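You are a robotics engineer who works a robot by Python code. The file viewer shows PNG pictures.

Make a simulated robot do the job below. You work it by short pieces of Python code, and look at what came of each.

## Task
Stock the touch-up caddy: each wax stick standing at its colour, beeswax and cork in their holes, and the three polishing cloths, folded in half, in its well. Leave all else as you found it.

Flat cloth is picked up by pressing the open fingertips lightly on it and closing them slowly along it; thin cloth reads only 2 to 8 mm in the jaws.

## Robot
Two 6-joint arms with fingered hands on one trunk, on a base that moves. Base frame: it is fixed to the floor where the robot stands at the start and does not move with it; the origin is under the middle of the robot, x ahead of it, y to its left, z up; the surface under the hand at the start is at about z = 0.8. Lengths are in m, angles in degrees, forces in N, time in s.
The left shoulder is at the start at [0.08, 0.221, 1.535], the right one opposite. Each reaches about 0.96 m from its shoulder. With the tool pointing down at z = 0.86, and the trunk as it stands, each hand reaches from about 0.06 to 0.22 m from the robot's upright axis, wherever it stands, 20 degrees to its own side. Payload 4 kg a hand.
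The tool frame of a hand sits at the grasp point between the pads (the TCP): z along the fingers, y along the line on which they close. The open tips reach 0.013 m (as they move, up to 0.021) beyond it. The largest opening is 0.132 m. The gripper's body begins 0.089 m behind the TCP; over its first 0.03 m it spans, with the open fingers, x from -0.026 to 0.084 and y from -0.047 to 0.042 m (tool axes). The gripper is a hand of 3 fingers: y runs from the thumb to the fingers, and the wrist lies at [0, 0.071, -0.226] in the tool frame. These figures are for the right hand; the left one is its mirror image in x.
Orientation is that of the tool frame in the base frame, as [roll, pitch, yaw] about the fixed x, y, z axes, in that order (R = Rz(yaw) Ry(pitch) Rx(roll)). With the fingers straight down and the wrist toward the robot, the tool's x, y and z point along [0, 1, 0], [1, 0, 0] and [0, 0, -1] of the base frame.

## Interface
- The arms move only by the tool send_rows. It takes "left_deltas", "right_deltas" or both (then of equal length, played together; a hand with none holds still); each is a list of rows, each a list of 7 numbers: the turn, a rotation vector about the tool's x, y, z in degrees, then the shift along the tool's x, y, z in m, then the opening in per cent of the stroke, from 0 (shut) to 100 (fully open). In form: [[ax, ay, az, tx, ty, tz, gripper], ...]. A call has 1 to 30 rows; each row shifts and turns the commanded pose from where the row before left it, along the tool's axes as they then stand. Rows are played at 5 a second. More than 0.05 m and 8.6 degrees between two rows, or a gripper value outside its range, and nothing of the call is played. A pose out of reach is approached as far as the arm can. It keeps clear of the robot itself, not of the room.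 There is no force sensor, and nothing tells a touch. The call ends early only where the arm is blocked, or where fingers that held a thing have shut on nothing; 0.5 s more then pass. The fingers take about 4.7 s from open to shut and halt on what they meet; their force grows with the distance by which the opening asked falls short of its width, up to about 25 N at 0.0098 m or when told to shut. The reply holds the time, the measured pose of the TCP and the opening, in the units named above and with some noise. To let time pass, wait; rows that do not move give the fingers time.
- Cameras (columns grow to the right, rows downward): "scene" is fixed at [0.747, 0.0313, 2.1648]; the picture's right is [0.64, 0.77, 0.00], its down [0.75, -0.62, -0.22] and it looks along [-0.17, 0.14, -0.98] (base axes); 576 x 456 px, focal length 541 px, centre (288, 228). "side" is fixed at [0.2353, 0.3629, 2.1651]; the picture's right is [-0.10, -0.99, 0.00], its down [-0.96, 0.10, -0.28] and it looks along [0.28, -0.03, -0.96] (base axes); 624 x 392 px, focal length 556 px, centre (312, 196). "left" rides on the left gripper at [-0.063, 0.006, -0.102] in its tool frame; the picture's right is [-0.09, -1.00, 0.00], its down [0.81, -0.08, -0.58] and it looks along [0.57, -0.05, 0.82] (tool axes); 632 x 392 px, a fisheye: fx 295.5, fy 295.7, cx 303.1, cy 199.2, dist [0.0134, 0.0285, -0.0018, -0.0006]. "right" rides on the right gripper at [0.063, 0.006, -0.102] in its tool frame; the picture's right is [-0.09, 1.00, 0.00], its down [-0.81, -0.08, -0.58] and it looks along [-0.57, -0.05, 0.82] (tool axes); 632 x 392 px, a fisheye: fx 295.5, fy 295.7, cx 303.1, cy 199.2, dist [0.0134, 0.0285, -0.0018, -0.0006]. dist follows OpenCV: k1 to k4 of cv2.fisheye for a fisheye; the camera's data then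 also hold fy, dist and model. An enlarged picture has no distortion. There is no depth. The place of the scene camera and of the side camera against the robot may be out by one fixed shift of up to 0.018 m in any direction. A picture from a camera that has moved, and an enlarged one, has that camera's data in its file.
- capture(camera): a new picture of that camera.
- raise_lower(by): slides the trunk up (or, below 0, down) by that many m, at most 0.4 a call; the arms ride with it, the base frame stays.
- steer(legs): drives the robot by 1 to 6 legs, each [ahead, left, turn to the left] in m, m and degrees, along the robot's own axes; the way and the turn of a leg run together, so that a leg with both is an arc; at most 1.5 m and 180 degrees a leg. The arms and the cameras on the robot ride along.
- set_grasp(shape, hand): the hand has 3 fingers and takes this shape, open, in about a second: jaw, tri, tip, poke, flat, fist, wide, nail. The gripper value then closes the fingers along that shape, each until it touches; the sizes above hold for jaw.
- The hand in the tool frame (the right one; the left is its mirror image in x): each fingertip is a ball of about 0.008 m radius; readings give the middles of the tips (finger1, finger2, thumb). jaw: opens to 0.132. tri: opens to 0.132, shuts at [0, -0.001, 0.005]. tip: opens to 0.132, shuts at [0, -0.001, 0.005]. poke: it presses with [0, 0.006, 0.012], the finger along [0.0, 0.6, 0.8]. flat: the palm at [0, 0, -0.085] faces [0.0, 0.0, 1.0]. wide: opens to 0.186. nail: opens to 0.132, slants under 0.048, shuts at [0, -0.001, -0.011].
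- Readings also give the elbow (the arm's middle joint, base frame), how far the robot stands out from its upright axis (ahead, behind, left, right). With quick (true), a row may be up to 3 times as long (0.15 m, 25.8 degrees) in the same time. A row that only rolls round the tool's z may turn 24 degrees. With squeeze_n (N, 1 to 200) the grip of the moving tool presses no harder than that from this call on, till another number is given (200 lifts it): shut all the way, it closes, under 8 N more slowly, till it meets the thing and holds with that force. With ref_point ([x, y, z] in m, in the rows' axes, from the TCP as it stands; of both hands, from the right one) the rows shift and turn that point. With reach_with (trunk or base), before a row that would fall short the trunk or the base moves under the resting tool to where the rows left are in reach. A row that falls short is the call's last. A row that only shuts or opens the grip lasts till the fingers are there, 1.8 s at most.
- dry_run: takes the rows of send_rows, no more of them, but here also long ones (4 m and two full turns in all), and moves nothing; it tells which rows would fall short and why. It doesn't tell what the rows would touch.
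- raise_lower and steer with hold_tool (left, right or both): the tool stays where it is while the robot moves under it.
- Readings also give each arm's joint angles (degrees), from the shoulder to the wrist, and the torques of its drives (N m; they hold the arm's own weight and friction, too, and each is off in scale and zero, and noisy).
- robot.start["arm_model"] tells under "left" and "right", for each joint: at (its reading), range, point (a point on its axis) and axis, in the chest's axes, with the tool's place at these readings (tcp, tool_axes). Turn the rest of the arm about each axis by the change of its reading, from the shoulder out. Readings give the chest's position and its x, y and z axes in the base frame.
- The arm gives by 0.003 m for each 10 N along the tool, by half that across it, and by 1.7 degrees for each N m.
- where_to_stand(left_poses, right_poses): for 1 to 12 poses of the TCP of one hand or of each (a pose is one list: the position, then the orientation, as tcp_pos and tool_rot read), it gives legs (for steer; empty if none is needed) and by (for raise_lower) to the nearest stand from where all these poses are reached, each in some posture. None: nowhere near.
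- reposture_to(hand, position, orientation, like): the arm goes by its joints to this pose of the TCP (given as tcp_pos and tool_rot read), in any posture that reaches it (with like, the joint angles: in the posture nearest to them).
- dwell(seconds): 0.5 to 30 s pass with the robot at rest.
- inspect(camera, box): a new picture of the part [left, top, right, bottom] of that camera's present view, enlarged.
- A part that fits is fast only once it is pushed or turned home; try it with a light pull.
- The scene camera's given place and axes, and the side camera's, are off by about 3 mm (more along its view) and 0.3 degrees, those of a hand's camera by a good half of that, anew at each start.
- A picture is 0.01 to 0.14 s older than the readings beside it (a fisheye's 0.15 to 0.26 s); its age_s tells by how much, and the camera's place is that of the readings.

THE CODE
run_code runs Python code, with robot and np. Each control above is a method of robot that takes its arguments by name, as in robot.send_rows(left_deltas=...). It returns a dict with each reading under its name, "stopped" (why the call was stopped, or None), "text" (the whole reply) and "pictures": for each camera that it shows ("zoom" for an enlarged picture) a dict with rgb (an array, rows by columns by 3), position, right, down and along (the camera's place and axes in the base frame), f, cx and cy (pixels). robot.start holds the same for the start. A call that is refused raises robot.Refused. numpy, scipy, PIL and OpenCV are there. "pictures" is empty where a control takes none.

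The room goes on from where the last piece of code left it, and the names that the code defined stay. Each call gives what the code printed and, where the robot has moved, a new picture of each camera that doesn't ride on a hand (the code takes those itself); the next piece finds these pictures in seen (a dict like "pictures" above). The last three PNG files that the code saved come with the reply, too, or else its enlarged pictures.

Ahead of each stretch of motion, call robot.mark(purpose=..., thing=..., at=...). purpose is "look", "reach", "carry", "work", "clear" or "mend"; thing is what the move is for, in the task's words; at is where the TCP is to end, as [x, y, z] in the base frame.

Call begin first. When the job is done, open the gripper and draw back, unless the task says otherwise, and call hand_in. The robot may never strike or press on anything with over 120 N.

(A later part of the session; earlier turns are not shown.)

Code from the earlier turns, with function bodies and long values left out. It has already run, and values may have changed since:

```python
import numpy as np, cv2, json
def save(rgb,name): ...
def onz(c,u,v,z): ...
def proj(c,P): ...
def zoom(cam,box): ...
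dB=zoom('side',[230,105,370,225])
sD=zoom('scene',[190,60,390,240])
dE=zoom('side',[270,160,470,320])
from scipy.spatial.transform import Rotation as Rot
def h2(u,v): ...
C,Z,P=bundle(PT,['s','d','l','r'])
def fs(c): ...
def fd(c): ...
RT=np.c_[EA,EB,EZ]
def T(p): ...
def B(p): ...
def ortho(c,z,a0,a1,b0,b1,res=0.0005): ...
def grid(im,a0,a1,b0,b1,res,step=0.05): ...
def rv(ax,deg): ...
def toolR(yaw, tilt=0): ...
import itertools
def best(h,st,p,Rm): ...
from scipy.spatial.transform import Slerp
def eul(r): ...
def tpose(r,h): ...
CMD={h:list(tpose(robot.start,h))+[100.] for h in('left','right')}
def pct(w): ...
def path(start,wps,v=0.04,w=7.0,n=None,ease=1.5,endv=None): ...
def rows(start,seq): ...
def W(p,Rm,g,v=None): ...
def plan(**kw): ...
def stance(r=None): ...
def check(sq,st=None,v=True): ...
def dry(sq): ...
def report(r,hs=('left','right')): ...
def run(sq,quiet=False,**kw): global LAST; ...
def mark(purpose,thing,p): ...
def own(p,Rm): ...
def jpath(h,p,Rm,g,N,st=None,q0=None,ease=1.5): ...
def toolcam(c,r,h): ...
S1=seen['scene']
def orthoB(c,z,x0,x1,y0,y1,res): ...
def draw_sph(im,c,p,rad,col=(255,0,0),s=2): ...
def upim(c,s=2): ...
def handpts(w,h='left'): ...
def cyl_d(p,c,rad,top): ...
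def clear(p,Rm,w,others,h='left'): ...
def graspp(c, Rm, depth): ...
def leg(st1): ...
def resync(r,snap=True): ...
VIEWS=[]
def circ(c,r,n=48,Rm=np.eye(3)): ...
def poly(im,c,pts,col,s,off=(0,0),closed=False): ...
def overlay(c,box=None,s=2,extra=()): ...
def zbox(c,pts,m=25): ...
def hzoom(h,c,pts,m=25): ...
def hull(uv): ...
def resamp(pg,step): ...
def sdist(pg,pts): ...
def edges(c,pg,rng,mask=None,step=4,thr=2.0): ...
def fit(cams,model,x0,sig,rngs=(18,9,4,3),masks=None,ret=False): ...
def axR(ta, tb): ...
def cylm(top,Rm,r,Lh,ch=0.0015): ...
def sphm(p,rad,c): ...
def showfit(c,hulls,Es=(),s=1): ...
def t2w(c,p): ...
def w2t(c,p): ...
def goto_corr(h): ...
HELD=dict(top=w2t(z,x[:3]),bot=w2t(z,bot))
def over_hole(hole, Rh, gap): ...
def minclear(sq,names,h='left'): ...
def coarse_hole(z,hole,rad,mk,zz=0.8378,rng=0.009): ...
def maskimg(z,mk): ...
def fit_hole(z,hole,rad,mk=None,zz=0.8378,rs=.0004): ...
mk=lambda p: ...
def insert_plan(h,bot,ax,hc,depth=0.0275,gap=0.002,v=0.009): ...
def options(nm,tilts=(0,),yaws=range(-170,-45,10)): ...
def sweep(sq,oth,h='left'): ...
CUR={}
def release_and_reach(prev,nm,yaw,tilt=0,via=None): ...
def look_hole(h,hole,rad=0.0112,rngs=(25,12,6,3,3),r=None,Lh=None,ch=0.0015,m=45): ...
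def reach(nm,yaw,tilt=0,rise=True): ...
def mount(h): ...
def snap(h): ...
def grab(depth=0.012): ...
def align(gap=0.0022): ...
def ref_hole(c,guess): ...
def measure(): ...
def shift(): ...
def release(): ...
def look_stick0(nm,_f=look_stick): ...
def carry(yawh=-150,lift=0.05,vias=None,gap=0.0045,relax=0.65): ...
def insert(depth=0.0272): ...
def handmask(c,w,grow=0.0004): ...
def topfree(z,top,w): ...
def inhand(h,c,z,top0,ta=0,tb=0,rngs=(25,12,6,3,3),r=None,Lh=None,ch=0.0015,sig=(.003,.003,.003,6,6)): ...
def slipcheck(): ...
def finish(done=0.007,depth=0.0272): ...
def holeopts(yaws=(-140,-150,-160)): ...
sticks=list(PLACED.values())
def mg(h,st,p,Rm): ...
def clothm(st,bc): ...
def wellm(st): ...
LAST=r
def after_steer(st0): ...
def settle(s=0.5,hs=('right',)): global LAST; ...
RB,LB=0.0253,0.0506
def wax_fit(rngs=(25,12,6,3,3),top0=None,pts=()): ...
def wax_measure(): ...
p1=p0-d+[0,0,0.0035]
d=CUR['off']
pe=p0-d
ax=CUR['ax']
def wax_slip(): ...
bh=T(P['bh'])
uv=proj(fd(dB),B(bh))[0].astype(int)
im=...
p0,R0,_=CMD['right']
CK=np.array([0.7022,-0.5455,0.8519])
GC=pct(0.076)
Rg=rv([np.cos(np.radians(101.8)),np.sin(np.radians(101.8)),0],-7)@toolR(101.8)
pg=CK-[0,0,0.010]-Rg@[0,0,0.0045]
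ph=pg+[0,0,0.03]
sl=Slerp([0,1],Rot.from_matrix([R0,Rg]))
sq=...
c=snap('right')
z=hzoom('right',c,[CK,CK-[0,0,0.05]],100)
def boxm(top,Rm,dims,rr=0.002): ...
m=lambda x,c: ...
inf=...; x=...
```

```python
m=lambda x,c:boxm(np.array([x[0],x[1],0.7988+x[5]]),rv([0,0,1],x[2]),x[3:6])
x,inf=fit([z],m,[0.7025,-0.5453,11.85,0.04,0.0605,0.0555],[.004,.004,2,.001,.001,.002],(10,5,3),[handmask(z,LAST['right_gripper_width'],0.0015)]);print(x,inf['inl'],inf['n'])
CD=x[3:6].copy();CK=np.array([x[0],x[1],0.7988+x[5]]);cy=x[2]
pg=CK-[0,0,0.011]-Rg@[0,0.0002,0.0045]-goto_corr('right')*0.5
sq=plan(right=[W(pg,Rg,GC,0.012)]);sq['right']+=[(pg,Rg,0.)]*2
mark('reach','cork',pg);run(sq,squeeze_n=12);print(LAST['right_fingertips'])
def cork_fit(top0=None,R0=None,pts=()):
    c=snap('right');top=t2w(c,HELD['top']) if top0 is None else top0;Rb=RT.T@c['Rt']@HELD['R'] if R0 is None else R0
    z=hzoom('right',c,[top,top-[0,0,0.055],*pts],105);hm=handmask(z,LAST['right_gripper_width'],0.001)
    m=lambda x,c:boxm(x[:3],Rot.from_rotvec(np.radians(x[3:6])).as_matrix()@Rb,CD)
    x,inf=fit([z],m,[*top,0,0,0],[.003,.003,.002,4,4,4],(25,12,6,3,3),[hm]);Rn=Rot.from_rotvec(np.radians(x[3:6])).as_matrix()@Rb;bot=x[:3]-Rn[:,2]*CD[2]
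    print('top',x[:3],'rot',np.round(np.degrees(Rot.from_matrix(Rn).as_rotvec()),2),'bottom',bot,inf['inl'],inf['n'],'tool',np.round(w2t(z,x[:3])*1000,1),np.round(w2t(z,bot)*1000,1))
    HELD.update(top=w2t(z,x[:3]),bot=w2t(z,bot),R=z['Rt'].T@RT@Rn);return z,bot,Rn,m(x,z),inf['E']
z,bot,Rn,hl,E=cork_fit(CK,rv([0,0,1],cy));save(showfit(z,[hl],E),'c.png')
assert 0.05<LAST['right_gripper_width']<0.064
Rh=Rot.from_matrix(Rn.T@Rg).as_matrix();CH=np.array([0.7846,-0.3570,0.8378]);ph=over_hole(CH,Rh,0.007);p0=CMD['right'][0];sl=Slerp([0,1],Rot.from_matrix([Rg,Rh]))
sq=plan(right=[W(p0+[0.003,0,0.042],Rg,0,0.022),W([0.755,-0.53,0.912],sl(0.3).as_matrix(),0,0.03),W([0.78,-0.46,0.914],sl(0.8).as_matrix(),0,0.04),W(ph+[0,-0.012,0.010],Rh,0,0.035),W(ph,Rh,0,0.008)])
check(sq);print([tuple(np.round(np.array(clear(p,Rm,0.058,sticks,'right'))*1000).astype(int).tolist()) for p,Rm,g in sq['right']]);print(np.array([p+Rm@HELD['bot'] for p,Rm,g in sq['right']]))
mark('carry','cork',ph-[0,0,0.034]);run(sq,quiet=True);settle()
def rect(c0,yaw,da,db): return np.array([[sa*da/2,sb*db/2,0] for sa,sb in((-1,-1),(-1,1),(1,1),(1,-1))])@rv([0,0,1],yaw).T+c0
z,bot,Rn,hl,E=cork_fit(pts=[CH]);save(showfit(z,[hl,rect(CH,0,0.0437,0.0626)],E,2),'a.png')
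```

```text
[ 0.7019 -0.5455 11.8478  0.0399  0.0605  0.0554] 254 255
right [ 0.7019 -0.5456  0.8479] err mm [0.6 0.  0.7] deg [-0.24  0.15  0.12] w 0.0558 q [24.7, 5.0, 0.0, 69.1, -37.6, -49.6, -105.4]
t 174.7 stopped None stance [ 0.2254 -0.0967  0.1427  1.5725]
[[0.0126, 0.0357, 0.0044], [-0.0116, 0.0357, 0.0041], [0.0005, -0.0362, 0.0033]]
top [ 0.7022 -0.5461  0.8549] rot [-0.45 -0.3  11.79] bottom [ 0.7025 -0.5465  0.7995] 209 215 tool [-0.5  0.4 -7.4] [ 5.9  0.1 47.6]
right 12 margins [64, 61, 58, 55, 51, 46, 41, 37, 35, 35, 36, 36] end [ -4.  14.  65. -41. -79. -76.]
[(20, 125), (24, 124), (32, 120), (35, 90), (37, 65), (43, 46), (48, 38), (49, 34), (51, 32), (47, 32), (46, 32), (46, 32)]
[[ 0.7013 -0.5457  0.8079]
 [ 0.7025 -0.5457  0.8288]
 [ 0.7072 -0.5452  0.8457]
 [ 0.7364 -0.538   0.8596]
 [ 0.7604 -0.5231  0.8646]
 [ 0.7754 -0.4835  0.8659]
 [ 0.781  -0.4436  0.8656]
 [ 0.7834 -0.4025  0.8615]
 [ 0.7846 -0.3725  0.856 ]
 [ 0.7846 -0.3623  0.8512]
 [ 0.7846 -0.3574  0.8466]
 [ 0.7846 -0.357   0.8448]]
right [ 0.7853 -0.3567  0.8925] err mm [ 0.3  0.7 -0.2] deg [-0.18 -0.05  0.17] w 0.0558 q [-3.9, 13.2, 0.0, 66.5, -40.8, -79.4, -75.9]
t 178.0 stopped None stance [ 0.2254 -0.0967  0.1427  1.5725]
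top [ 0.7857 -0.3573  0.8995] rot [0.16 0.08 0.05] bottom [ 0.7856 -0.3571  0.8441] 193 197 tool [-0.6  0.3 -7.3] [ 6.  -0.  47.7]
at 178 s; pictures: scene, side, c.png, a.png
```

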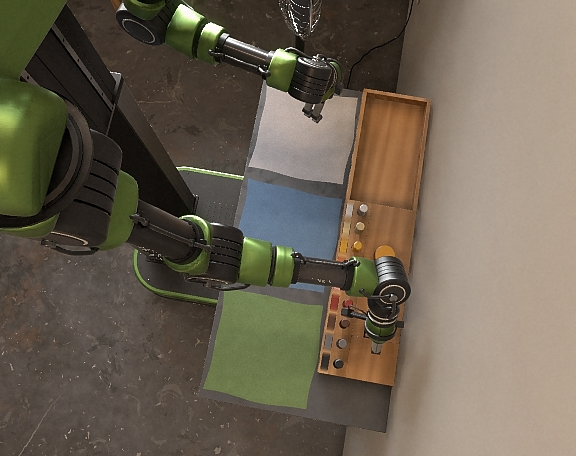

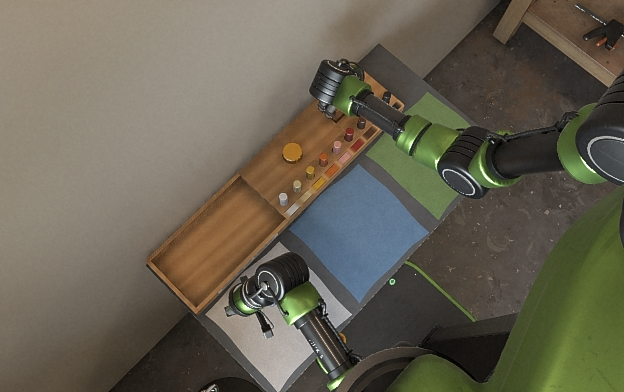

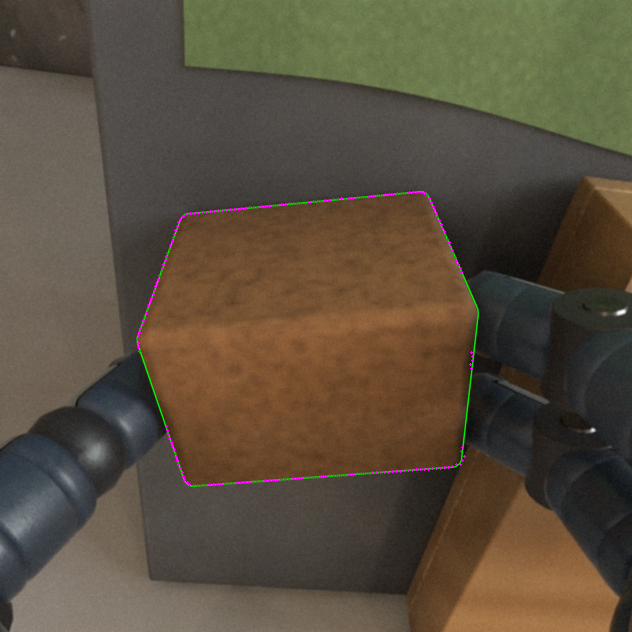

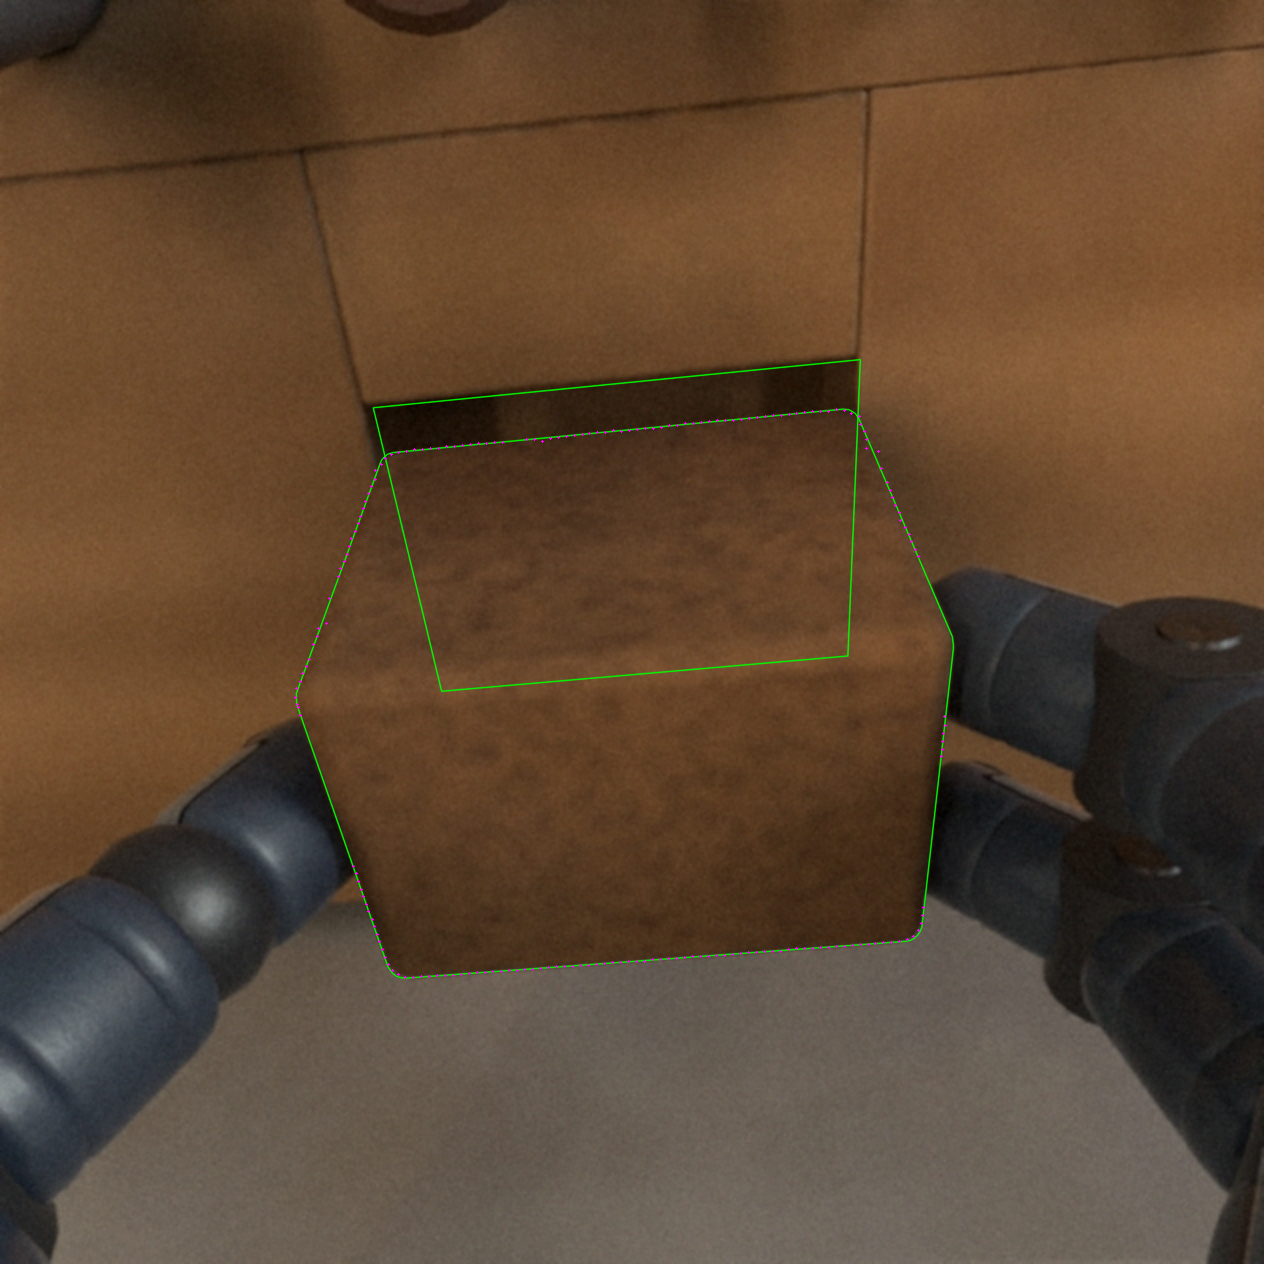

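```python
q=np.array([T(onz(z,*h2(*uv),0.8378)) for uv in[(363,404),(857.5,357),(301,150),(868,90)]]);print(q,np.degrees(np.arctan2(*(q[1]-q[0])[[0,1]])),np.degrees(np.arctan2(*(q[3]-q[2])[[0,1]])))
hc=np.array([q[:2,0].mean()+0.0217,q[:,1].mean(),0.8378]);d=bot-hc;print(hc,d*1000)
```

```text
[[ 0.7622 -0.3894  0.8378]
 [ 0.7624 -0.326   0.8378]
 [ 0.7339 -0.3894  0.8378]
 [ 0.7341 -0.326   0.8378]] 0.21494800015848586 0.18541770077835648
[ 0.784  -0.3577  0.8378] [1.6119 0.5708 6.286 ]
at 178 s; pictures: none, as the robot has not moved
```

```python
p0,R0,_=CMD['right'];pe=p0-d;ax=np.array([0,0,1.])
mark('carry','cork',pe-ax*0.0275)
run({'right':[(pe+ax*zz,R0,0.) for zz in (0.004,0.002,0.0005,-0.002,-0.0045,-0.007)]})
def cork_slip():
    c=snap('right');top=t2w(c,HELD['top']);Rb=RT.T@c['Rt']@HELD['R'];z=hzoom('right',c,[top,top-[0,0,0.055]],105)
    hm=handmask(z,LAST['right_gripper_width'],0.001);v0=proj(z,B(top-[0.02,0,0.01]))[0,1]
    x,inf=fit([z],lambda x,c:boxm(x,Rb,[CD[0],CD[1],0.025]),top,[.002]*3,(8,5,3),[lambda p:hm(p)|(p[:,1]<v0)])
    print('top',x,'slip',np.round((x-top)*1000,1),inf['inl'],inf['n']);save(showfit(z,[boxm(top,Rb,CD)],inf['E']),'c.png');return np.linalg.norm(x-top)<0.002 and inf['inl']>50
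assert cork_slip()
run({'right':[(pe-ax*zz,R0,0.) for zz in (0.012,0.019,0.025,0.0275)]});print(cork_slip())
```

```text
right [ 0.7831 -0.3577  0.8792] err mm [-0.2  0.3 -0.2] deg [-0.18 -0.05  0.17] w 0.0558 q [-3.8, 13.6, 0.0, 63.6, -41.2, -77.5, -74.3]
t 179.5 stopped None stance [ 0.2254 -0.0967  0.1427  1.5725]
top [ 0.7835 -0.3586  0.886 ] slip [ 0.1 -0.  -0. ] 103 110
right [ 0.783  -0.3574  0.8583] err mm [-0.3  0.7 -0.6] deg [-0.18  0.05  0.17] w 0.0558 q [-3.8, 15.2, 0.0, 57.7, -41.9, -74.3, -71.3]
t 180.7 stopped None stance [ 0.2254 -0.0967  0.1427  1.5725]
top [ 0.7847 -0.3584  0.8642] slip [ 1.3 -0.3 -1. ] 97 110
True
at 181 s; pictures: scene, side, c.png
```

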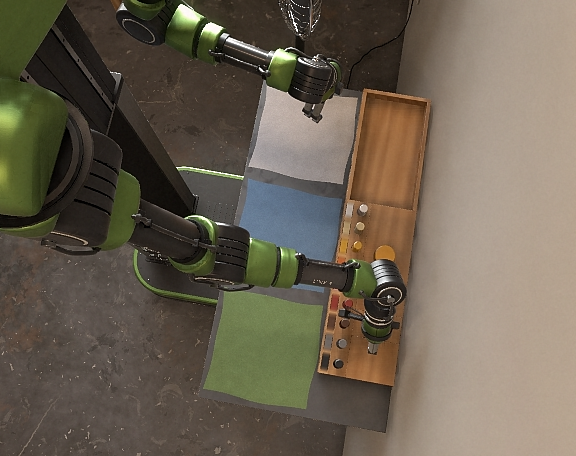

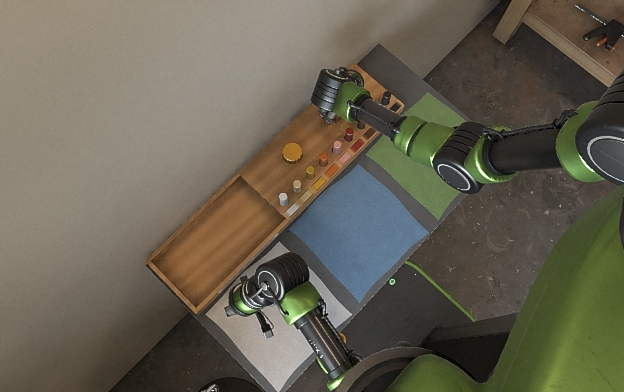

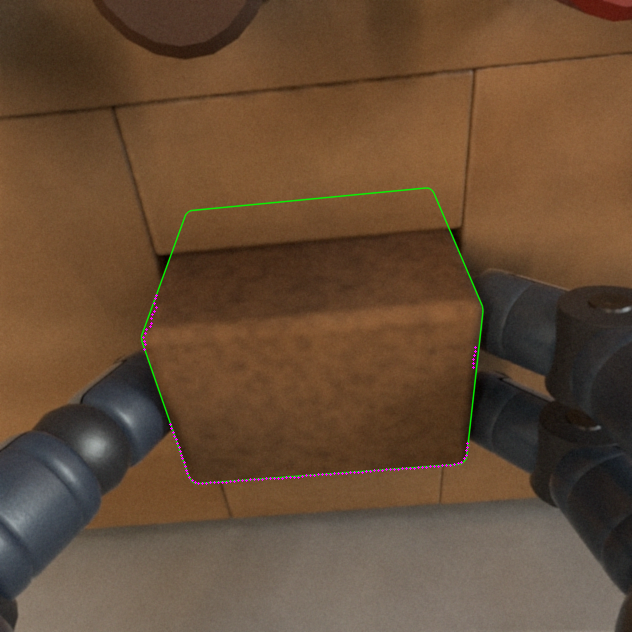

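```python
box=(0.38,0.87,-0.62,0.28);res=0.001
def cl_mask(im,name):
    hsv=cv2.cvtColor(cv2.GaussianBlur(im,(3,3),0),cv2.COLOR_RGB2HSV).astype(int);h_,s_,v_=hsv[...,0],hsv[...,1],hsv[...,2]
    if name=='blue': return (h_>92)&(h_<120)&(s_>50)
    if name=='green': return (h_>30)&(h_<65)&(s_>65)
    return (v_>115)&(s_<70)
sW=zoom('scene',[205,70,375,240])
srcs={'white':fs(sD),'blue':fd(dE),'green':fs(S1)}
CL={}
for nm,(b0,b1) in dict(white=(-0.02,0.255),blue=(-0.31,-0.025),green=(-0.595,-0.312)).items():
    bx=(0.396,0.666,b0,b1);im=ortho(srcs[nm],0.8003,*bx,0.0005);mk=cl_mask(im,nm).astype(np.uint8)
    n,lab,stt,_=cv2.connectedComponentsWithStats(cv2.morphologyEx(mk,cv2.MORPH_OPEN,np.ones((5,5))));mk=lab==1+stt[1:,4].argmax()
    aa=bx[1]-np.arange(mk.shape[0])*0.0005;bb=b1-np.arange(mk.shape[1])*0.0005
    ac=aa[np.where(mk)[0]].mean();row=mk[np.argmin(abs(aa-ac))];bl,br=bb[row].max(),bb[row].min()
    print(nm,'area',mk.sum()*0.25e-6,'centre a',round(ac,4),'b left/right at the middle',round(bl,4),round(br,4))
    for b_ in np.linspace(bl-0.022,br+0.022,5):
        col=mk[:,np.argmin(abs(bb-b_))];print('   b',round(b_,3),'far',round(aa[col].max(),4),'near',round(aa[col].min(),4),'mid',round((aa[col].max()+aa[col].min())/2,4))
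    CL[nm]=(ac,bl,br)
sWl=zoom('scene',[335,80,445,220]);bx=(0.65,0.87,-0.09,0.28);save(grid(ortho(fs(sWl),0.8378,*bx,0.0004),*bx,0.0004,0.02),'a.png')
```

```text
white area 0.06337925 centre a 0.5324 b left/right at the middle 0.2425 -0.012
   b 0.22 far 0.6575 near 0.3985 mid 0.528
   b 0.168 far 0.6605 near 0.4115 mid 0.536
   b 0.115 far 0.664 near 0.4095 mid 0.5368
   b 0.063 far 0.6575 near 0.41 mid 0.5338
   b 0.01 far 0.655 near 0.4035 mid 0.5292
blue area 0.062293749999999995 centre a 0.5346 b left/right at the middle -0.043 -0.2975
   b -0.065 far 0.6605 near 0.413 mid 0.5368
   b -0.118 far 0.662 near 0.414 mid 0.538
   b -0.17 far 0.6645 near 0.4105 mid 0.5375
   b -0.223 far 0.657 near 0.411 mid 0.534
   b -0.276 far 0.652 near 0.402 mid 0.527
green area 0.062369499999999994 centre a 0.5334 b left/right at the middle -0.3295 -0.5835
   b -0.352 far 0.6555 near 0.4085 mid 0.532
   b -0.404 far 0.659 near 0.4105 mid 0.5348
   b -0.456 far 0.663 near 0.4085 mid 0.5358
   b -0.509 far 0.657 near 0.41 mid 0.5335
   b -0.562 far 0.6545 near 0.4035 mid 0.529
at 181 s; pictures: a.png
```

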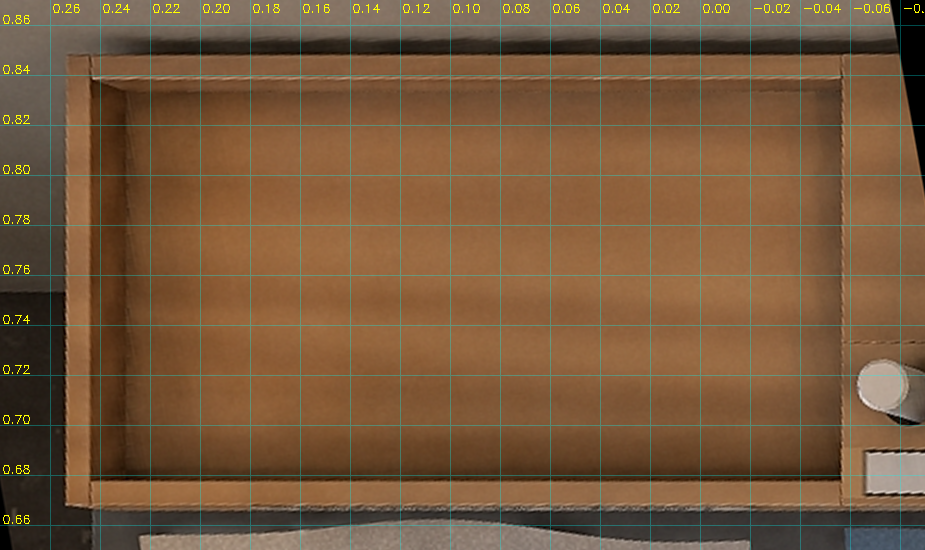

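```python
CMD['left'][0]=CMD['left'][0]+np.array([-0.0003,-0.0012,0])
p0,R0,_=CMD['right']
mark('clear','cork',p0+[0,0,0.04]);run({'right':[(p0,R0,pct(0.072))]},quiet=True)
GP=pct(0.046);R00=toolR(0);ZP=0.8105
PL=np.array([0.536,-0.063,ZP]);PR=np.array([0.5275,-0.275,ZP])
sq=plan(left=[W([0.56,0.08,0.925],toolR(-80,4),GP),W([0.545,-0.02,0.875],toolR(-25,5),GP),W(PL+[0,0,0.02],R00,GP,0.03)],
        right=[W(p0+[0,0,0.035],R0,pct(0.072),0.025),W(p0+[-0.045,0.005,0.062],toolR(80,10),pct(0.066),0.03),W([0.64,-0.325,0.915],toolR(48,12),pct(0.055)),W([0.56,-0.29,0.87],toolR(14,6),GP),W(PR+[0,0,0.02],R00,GP,0.03)])
for h,pp in(('left',PL),('right',PR)): sq[h]+=[(pp+[0,0,zz],R00,GP) for zz in(0.012,0.006,0.002,0)]
check(sq);print(sweep(sq,sticks,'right'));dry(sq)
```

```text
left 22 margins [32, 27, 22, 17, 12, 7, 4, 1, -2, -3, -4, -3, -2, -1, 1, 4, 7, 9, 10, 11, 12, 12] end [ -32.    2.   65.   20. -103.   30.]
right 22 margins [40, 37, 33, 27, 23, 19, 15, 12, 9, 6, 4, 2, 1, 1, 1, 1, 3, 3, 4, 6, 6, 7] end [  -8.   -7.   75.    6. -108.    8.]
[(41, 33), (43, 33), (40, 44), (31, 73), (27, 91), (27, 107), (31, 121), (31, 135), (36, 147), (43, 157), (52, 164), (62, 170), (71, 175), (80, 180), (90, 186), (98, 190), (99, 191), (99, 192), (99, 192), (99, 192), (99, 192), (99, 192)]
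left hand would fall short: row 9, 10, 11, 12 (row 9: joint 5 at its end (1 is at the shoulder); short by 0.007 m and 4.0 degrees; another posture of the arm reaches the last pose; with reach_with the robot looks for a place from which the rows are in reach)
left fingertips at the last pose, as now bent (base frame): [[0.481, 0.307, 0.804], [0.465, 0.325, 0.805], [0.426, 0.277, 0.806]]
right fingertips at the last pose, as now bent (base frame): [[0.606, 0.168, 0.805], [0.622, 0.15, 0.805], [0.546, 0.101, 0.806]]
at 182 s; pictures: scene, side
```

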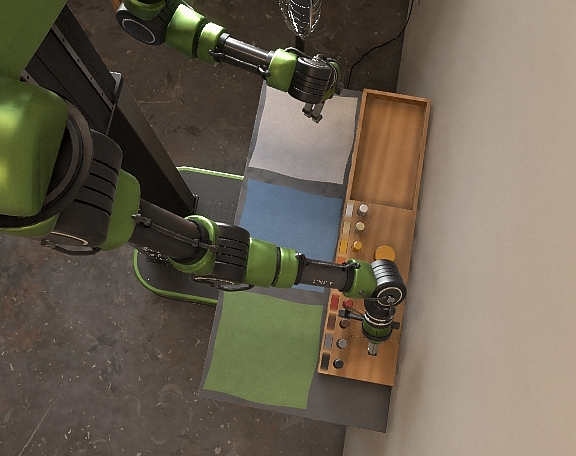

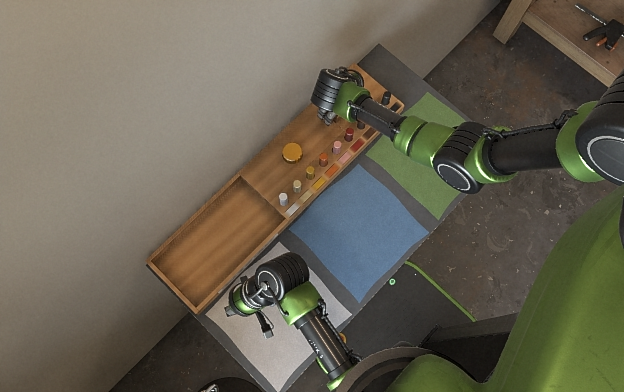

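```python
sq=plan(left=[W([0.555,0.08,0.905],toolR(-82,12),GP),W([0.543,-0.02,0.86],toolR(-30,12),GP),W(PL+[0,0,0.02],R00,GP,0.03)],
        right=[W(p0+[0,0,0.035],R0,pct(0.072),0.025),W(p0+[-0.045,0.005,0.062],toolR(80,12),pct(0.066),0.03),W([0.635,-0.325,0.912],toolR(50,18),pct(0.055)),W([0.56,-0.29,0.865],toolR(16,12),GP),W(PR+[0,0,0.02],R00,GP,0.03)])
for h,pp in(('left',PL),('right',PR)): sq[h]+=[(pp+[0,0,zz],R00,GP) for zz in(0.012,0.006,0.002,0)]
check(sq);print(sweep(sq,sticks,'right'))
txt=robot.dry_run(**{h+'_deltas':rows(CMD[h],s) for h,s in sq.items()})['text'];print(txt);assert 'every row is in reach' in txt
mark('reach','blue polishing cloth',(PL+PR)/2);run(sq,squeeze_n=200)
print(LAST['left_fingertips'],LAST['right_fingertips'],LAST['left_joint torques'],LAST['right_joint torques'])
def both(name='a.png'):
    a=snap('left');b=snap('right');save(np.vstack([upim(a),upim(b)]),name);return a,b
both()
```

```text
left 23 margins [33, 31, 28, 24, 20, 17, 13, 10, 8, 6, 6, 5, 6, 6, 7, 7, 8, 8, 9, 10, 11, 12, 12] end [ -32.    2.   65.   20. -103.   30.]
right 23 margins [40, 37, 33, 28, 25, 23, 20, 18, 15, 13, 11, 9, 8, 8, 7, 6, 5, 3, 3, 4, 6, 6, 7] end [  -8.   -7.   75.    6. -108.    8.]
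[(41, 33), (43, 33), (41, 43), (32, 77), (27, 100), (27, 119), (31, 138), (33, 156), (40, 172), (48, 185), (56, 195), (66, 201), (75, 205), (82, 208), (91, 210), (98, 209), (99, 203), (99, 195), (99, 192), (99, 192), (99, 192), (99, 192), (99, 192)]
every row is in reach
left fingertips at the last pose, as now bent (base frame): [[0.481, 0.307, 0.804], [0.465, 0.325, 0.805], [0.426, 0.277, 0.806]]
right fingertips at the last pose, as now bent (base frame): [[0.606, 0.168, 0.805], [0.622, 0.15, 0.805], [0.546, 0.101, 0.806]]
left [ 0.5353 -0.065   0.8147] err mm [-0.7 -2.   4.2] deg [-0.1  -0.1  -0.16] w 0.0456 q [-32.0, 1.8, 0.0, 67.0, 20.4, -103.4, 30.3]
right [ 0.5276 -0.2752  0.8152] err mm [ 0.1 -0.2  4.7] deg [-0.6  -0.    0.24] w 0.0469 q [-8.9, -7.3, 0.0, 76.8, 5.5, -109.1, 8.8]
t 187.0 stopped None stance [ 0.2254 -0.0967  0.1427  1.573 ]
[[-0.0118, 0.0321, 0.0054], [0.0118, 0.0305, 0.0049], [0.0002, -0.0321, 0.0047]] [[0.0123, 0.0305, 0.005], [-0.0119, 0.031, 0.005], [-0.0001, -0.0332, 0.0048]] [-0.53, 5.49, 0.29, 3.69, 0.55, 0.57, -0.37] [-1.69, 2.06, 1.18, 3.08, 0.61, 0.72, -0.31]
at 187 s; pictures: scene, side, a.png
```

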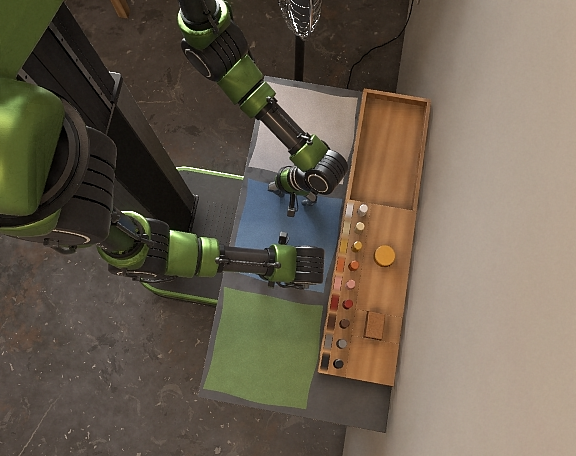

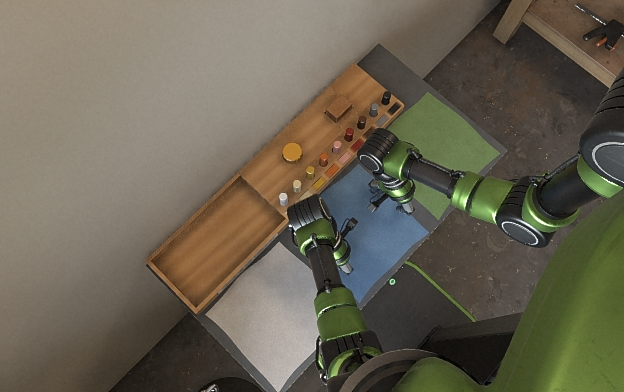

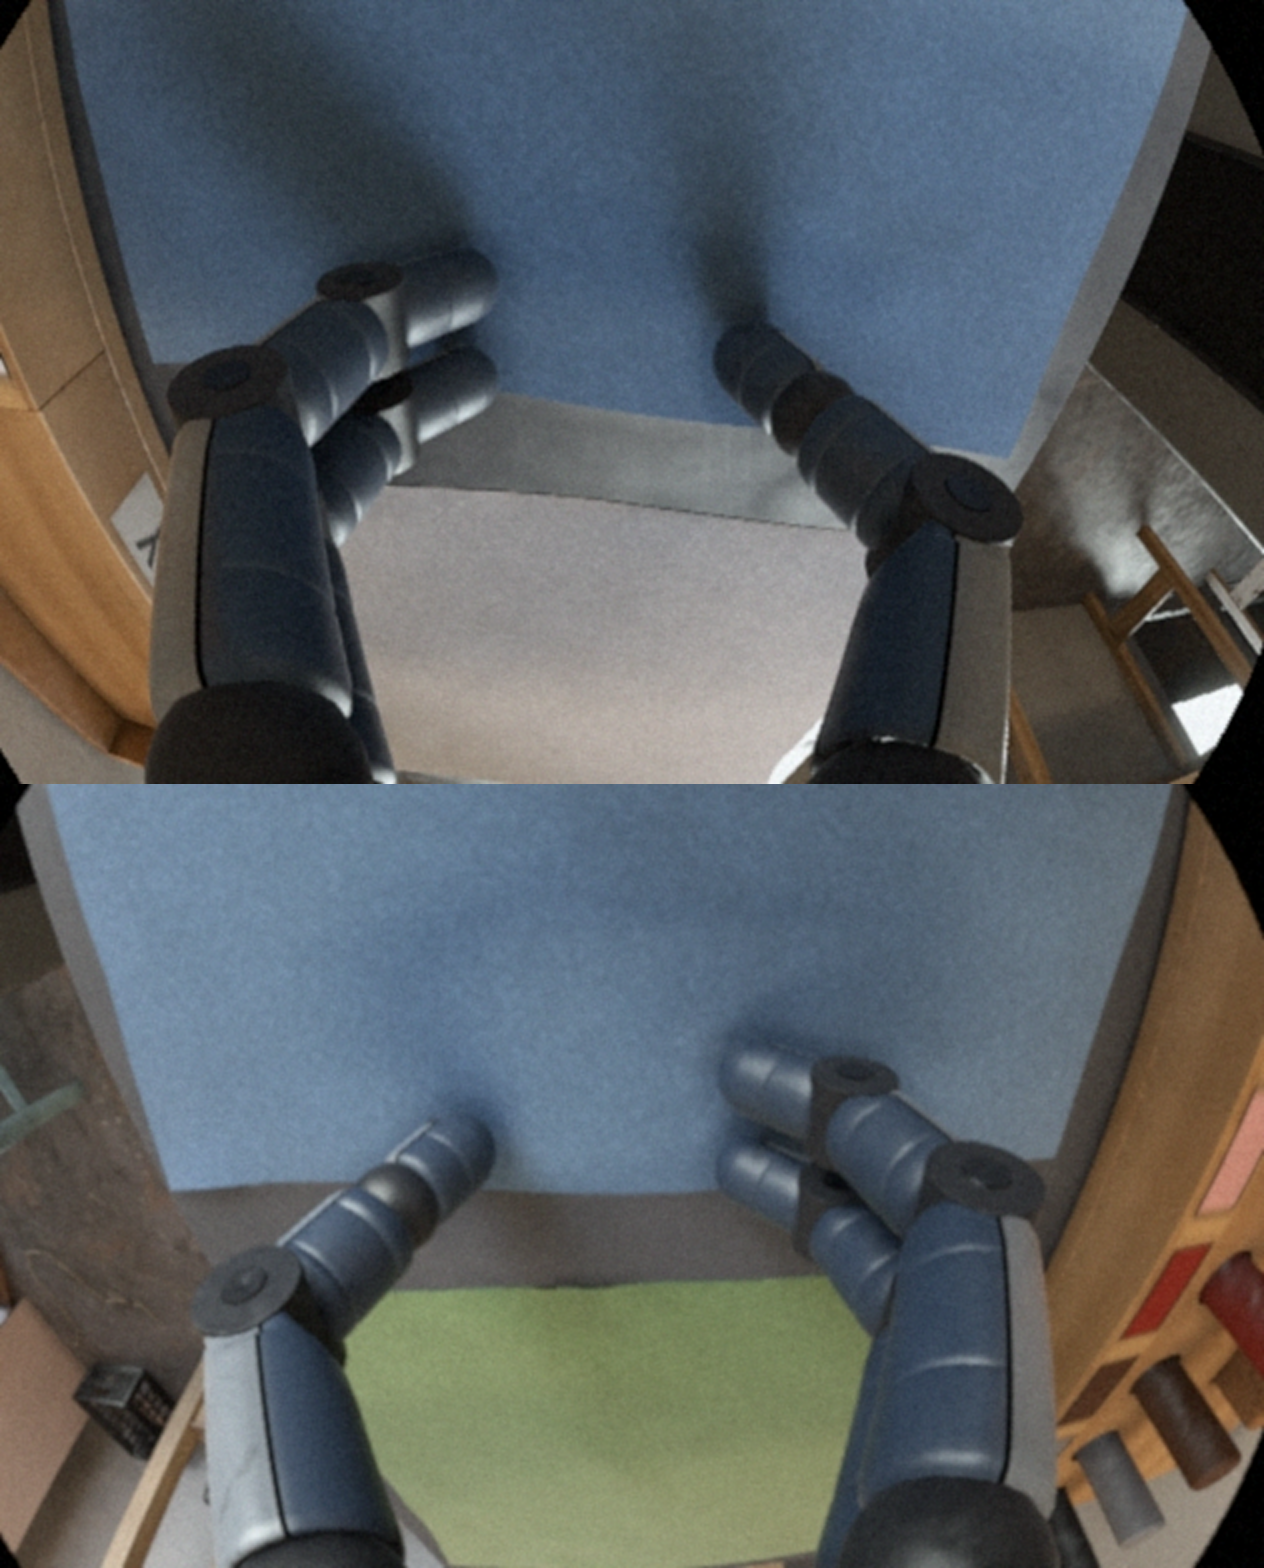

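```python
ZP=0.8128
def pinch(name):
    ws=list(np.arange(0.046-0.0033,0.0125,-0.0033))+[0,0]
    sq={h:[(np.array([*CMD[h][0][:2],ZP]),CMD[h][1],pct(w)) for w in ws] for h in('left','right')}
    mark('work',name+' polishing cloth',(sq['left'][0][0]+sq['right'][0][0])/2);run(sq)
    print(LAST['left_fingertips'],LAST['right_fingertips'],LAST['left_joint torques'],LAST['right_joint torques'])
pinch('blue');both()
```

```text
left [ 0.5349 -0.0645  0.813 ] err mm [-1.1 -1.5  0.2] deg [-0.1   0.1  -0.16] w 0.0 q [-32.0, 1.7, 0.0, 67.0, 20.4, -103.3, 30.2]
right [ 0.5274 -0.275   0.8133] err mm [-0.1 -0.   0.5] deg [-0.4   0.1   0.34] w 0.0068 q [-8.9, -7.5, 0.0, 76.7, 5.5, -108.9, 8.8]
t 192.5 stopped None stance [ 0.2254 -0.0967  0.1427  1.5725]
[[-0.0121, 0.0018, 0.0027], [0.0123, 0.0022, 0.0027], [0.0002, -0.0002, 0.0001]] [[0.0118, 0.0077, 0.0034], [-0.0119, 0.0066, 0.0028], [0.0, -0.005, -0.0004]] [0.32, 8.47, 0.18, 5.6, 0.26, -0.49, -0.05] [-0.26, 4.79, 0.87, 5.22, -0.16, -0.54, 0.01]
at 193 s; pictures: scene, side, a.png
```

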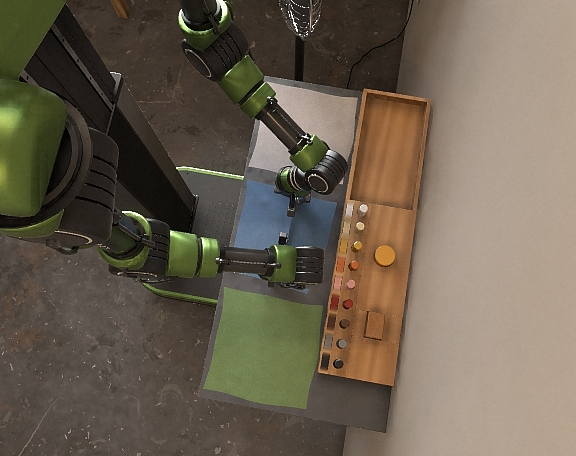

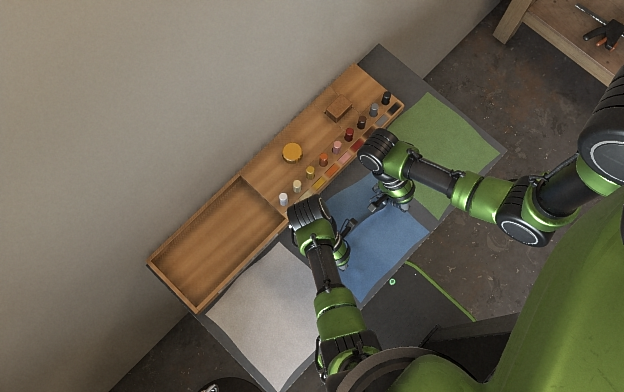

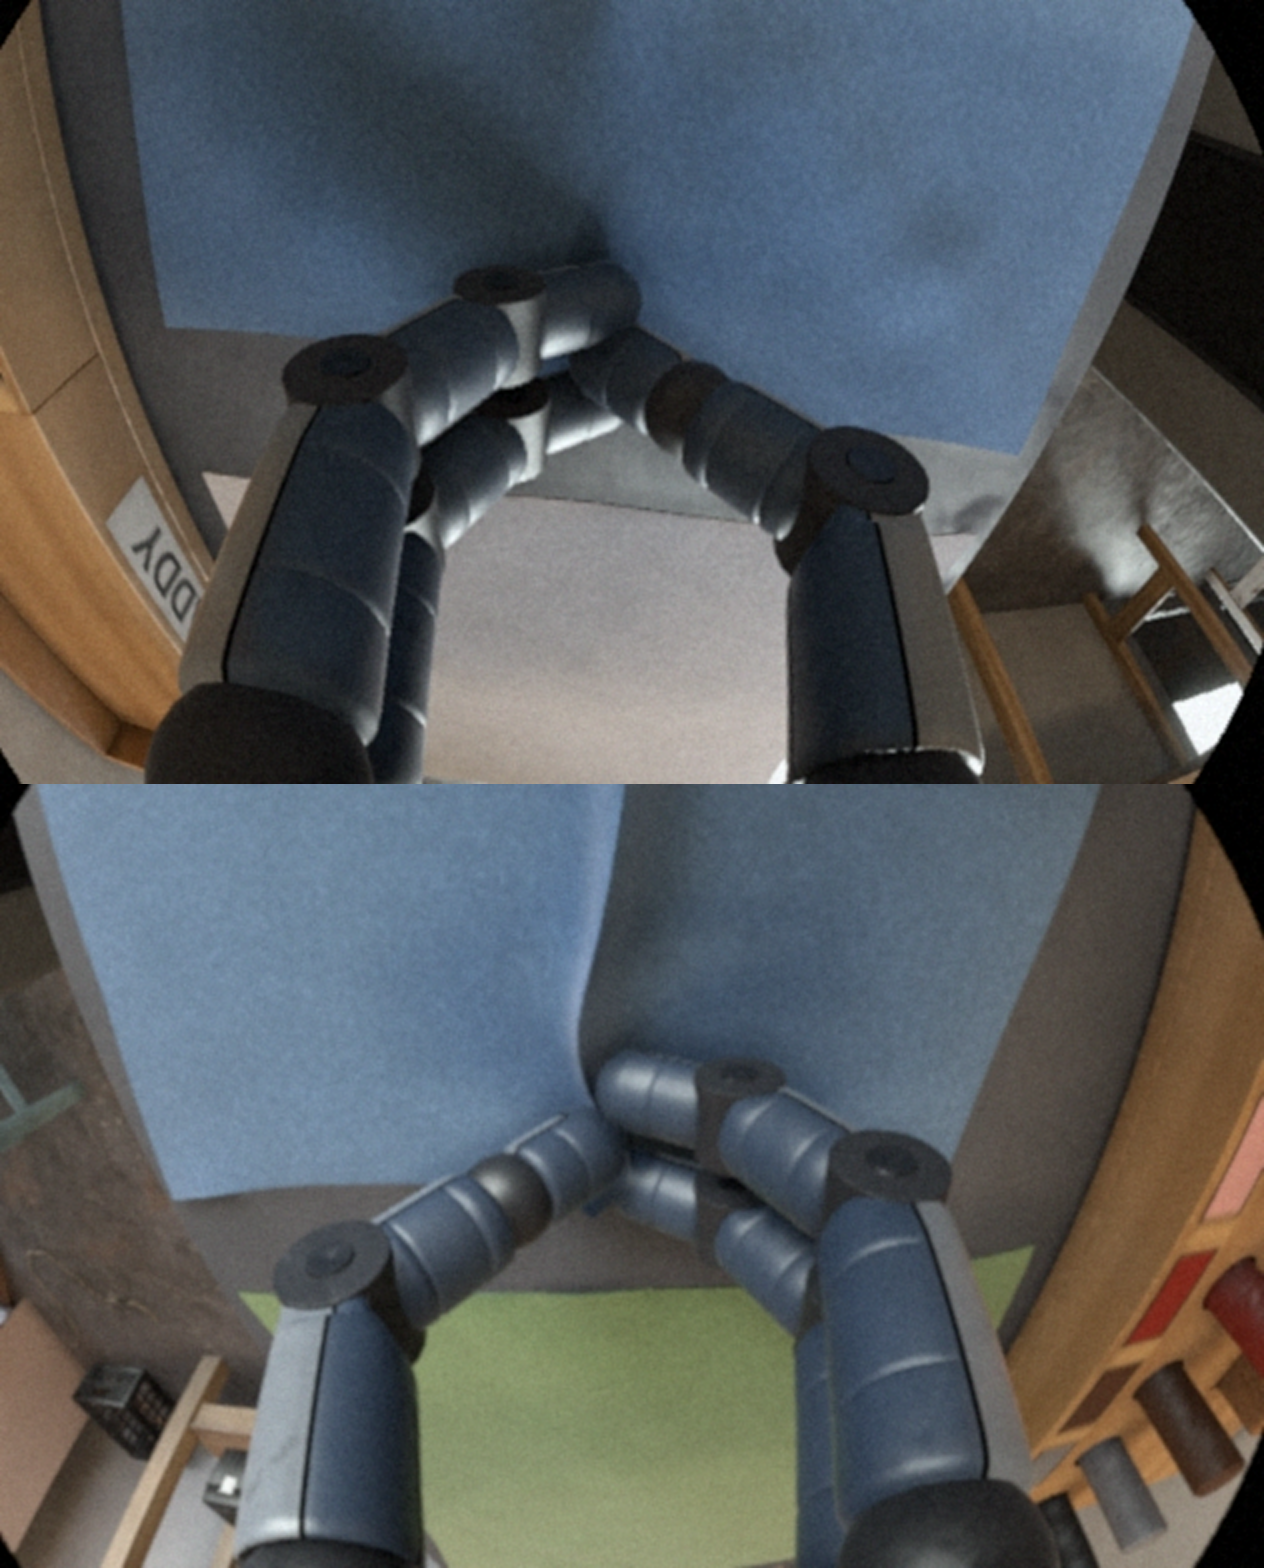

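```python
cl,cr=VIEWS[-2],VIEWS[-1]
bx=(0.38,0.68,-0.33,-0.01)
o1=grid(ortho(cl,0.8003,*bx,0.0005),*bx,0.0005,0.02);o2=grid(ortho(cr,0.8003,*bx,0.0005),*bx,0.0005,0.02)
save(np.hstack([o1,o2]),'a.png')
zs=zoom('scene',[215,165,355,305]);zd=zoom('side',[280,150,440,315])
save(np.hstack([grid(ortho(fs(zs),0.8003,*bx,0.0005),*bx,0.0005,0.02),grid(ortho(fd(zd),0.8003,*bx,0.0005),*bx,0.0005,0.02)]),'b.png')
z1=zoom('right',[235,90,375,230]);z2=zoom('left',[235,90,375,230]);save(np.hstack([z2['rgb'],z1['rgb']]),'c.png')
```

```text
at 193 s; pictures: a.png, b.png, c.png
```

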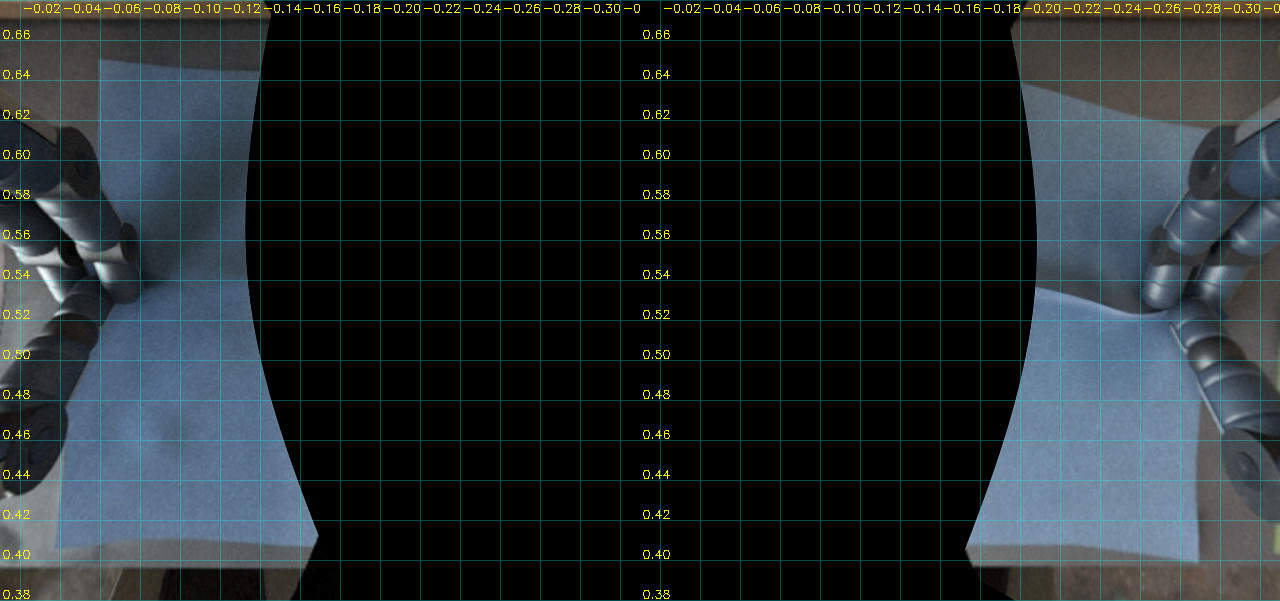

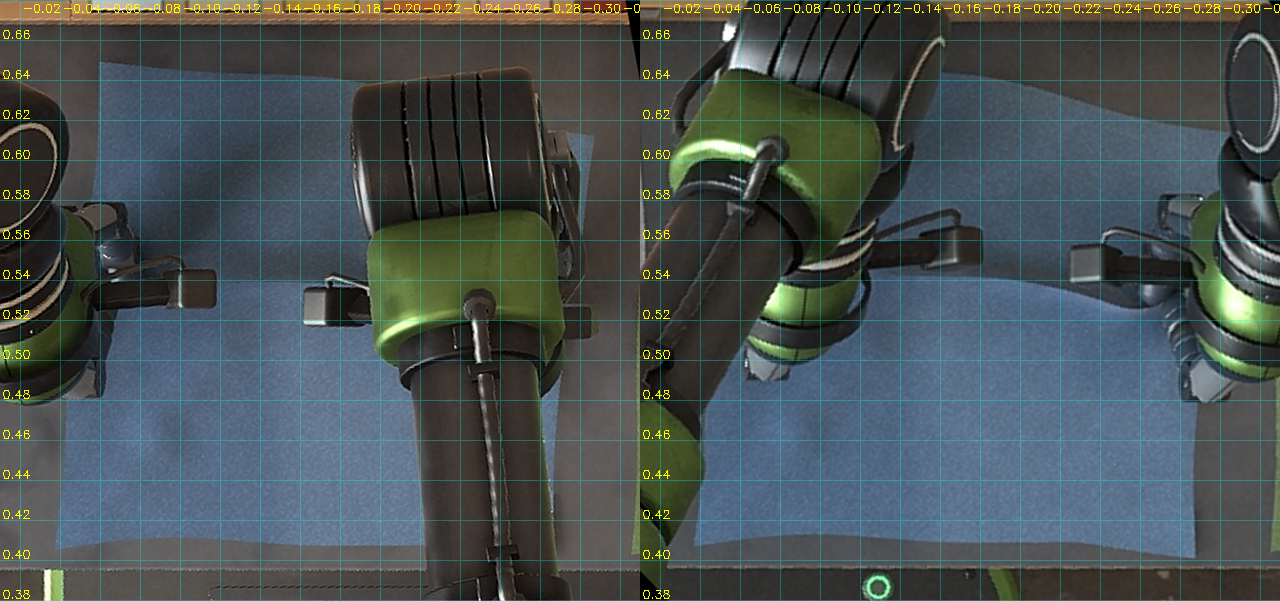

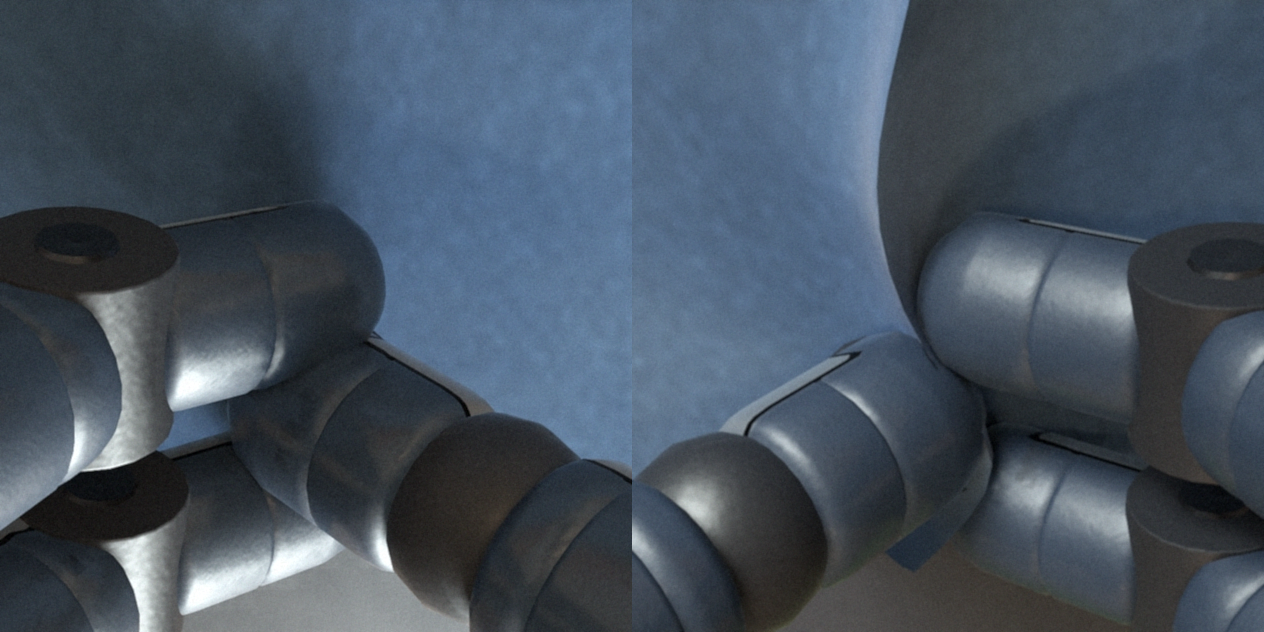

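```python
ws=[0.013]+list(np.arange(0.0165,0.0431,0.0033))
pl_,pr_=CMD['left'][0].copy(),CMD['right'][0].copy()
sq={'left':[(np.array([*pl_[:2],0.8175]),R00,pct(min(w,0.0365))) for w in ws],'right':[(np.array([*pr_[:2],0.8122]),R00,pct(w)) for w in ws]}
robot.mark(purpose='mend',thing='blue polishing cloth',at=B(pr_).tolist());run(sq);settle(0.5,('left','right'))
print(LAST['left_fingertips'],LAST['right_fingertips'],LAST['left_joint torques'],LAST['right_joint torques'])
def cloth_views(b0,b1,name='a.png'):
    cl,cr=both('b.png');bx=(0.38,0.68,b0,b1)
    o1=ortho(cl,0.8003,*bx,0.0005);o2=ortho(cr,0.8003,*bx,0.0005);n=o1.shape[1]//2
    save(grid(np.hstack([o1[:,:n],o2[:,n:]]),*bx,0.0005,0.02),name);return cl,cr
cloth_views(-0.33,-0.01)
```

```text
left [ 0.5349 -0.0639  0.8174] err mm [-1.1 -0.9 -0.1] deg [-0.1   0.   -0.16] w 0.0354 q [-31.9, 1.4, 0.0, 68.1, 20.4, -104.1, 30.4]
right [ 0.5262 -0.2751  0.8149] err mm [-1.3 -0.1  2.7] deg [-0.5  -0.1   0.24] w 0.0401 q [-8.9, -7.7, 0.0, 77.2, 5.5, -109.0, 8.8]
t 197.8 stopped None stance [ 0.2254 -0.0967  0.1427  1.5726]
left [ 0.5352 -0.0639  0.8173] err mm [-0.8 -0.9 -0.2] deg [-0.1   0.   -0.16] w 0.0354 q [-31.9, 1.4, 0.0, 68.1, 20.4, -104.1, 30.4]
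right [ 0.5267 -0.2751  0.8149] err mm [-0.8 -0.1  2.7] deg [-0.5  -0.1   0.24] w 0.0439 q [-8.9, -7.7, 0.0, 77.3, 5.5, -109.0, 8.8]
t 198.3 stopped None stance [ 0.2254 -0.0967  0.1427  1.5726]
[[-0.0113, 0.0258, 0.0041], [0.0122, 0.0258, 0.0053], [-0.0003, -0.027, 0.0044]] [[0.0128, 0.0314, 0.0044], [-0.0127, 0.0294, 0.0041], [0.0001, -0.0296, 0.0033]] [0.23, 7.91, 0.21, 6.08, 0.34, -0.52, -0.03] [-0.21, 3.81, 1.34, 3.71, -0.2, 0.43, -0.06]
at 198 s; pictures: scene, side, b.png, a.png
```

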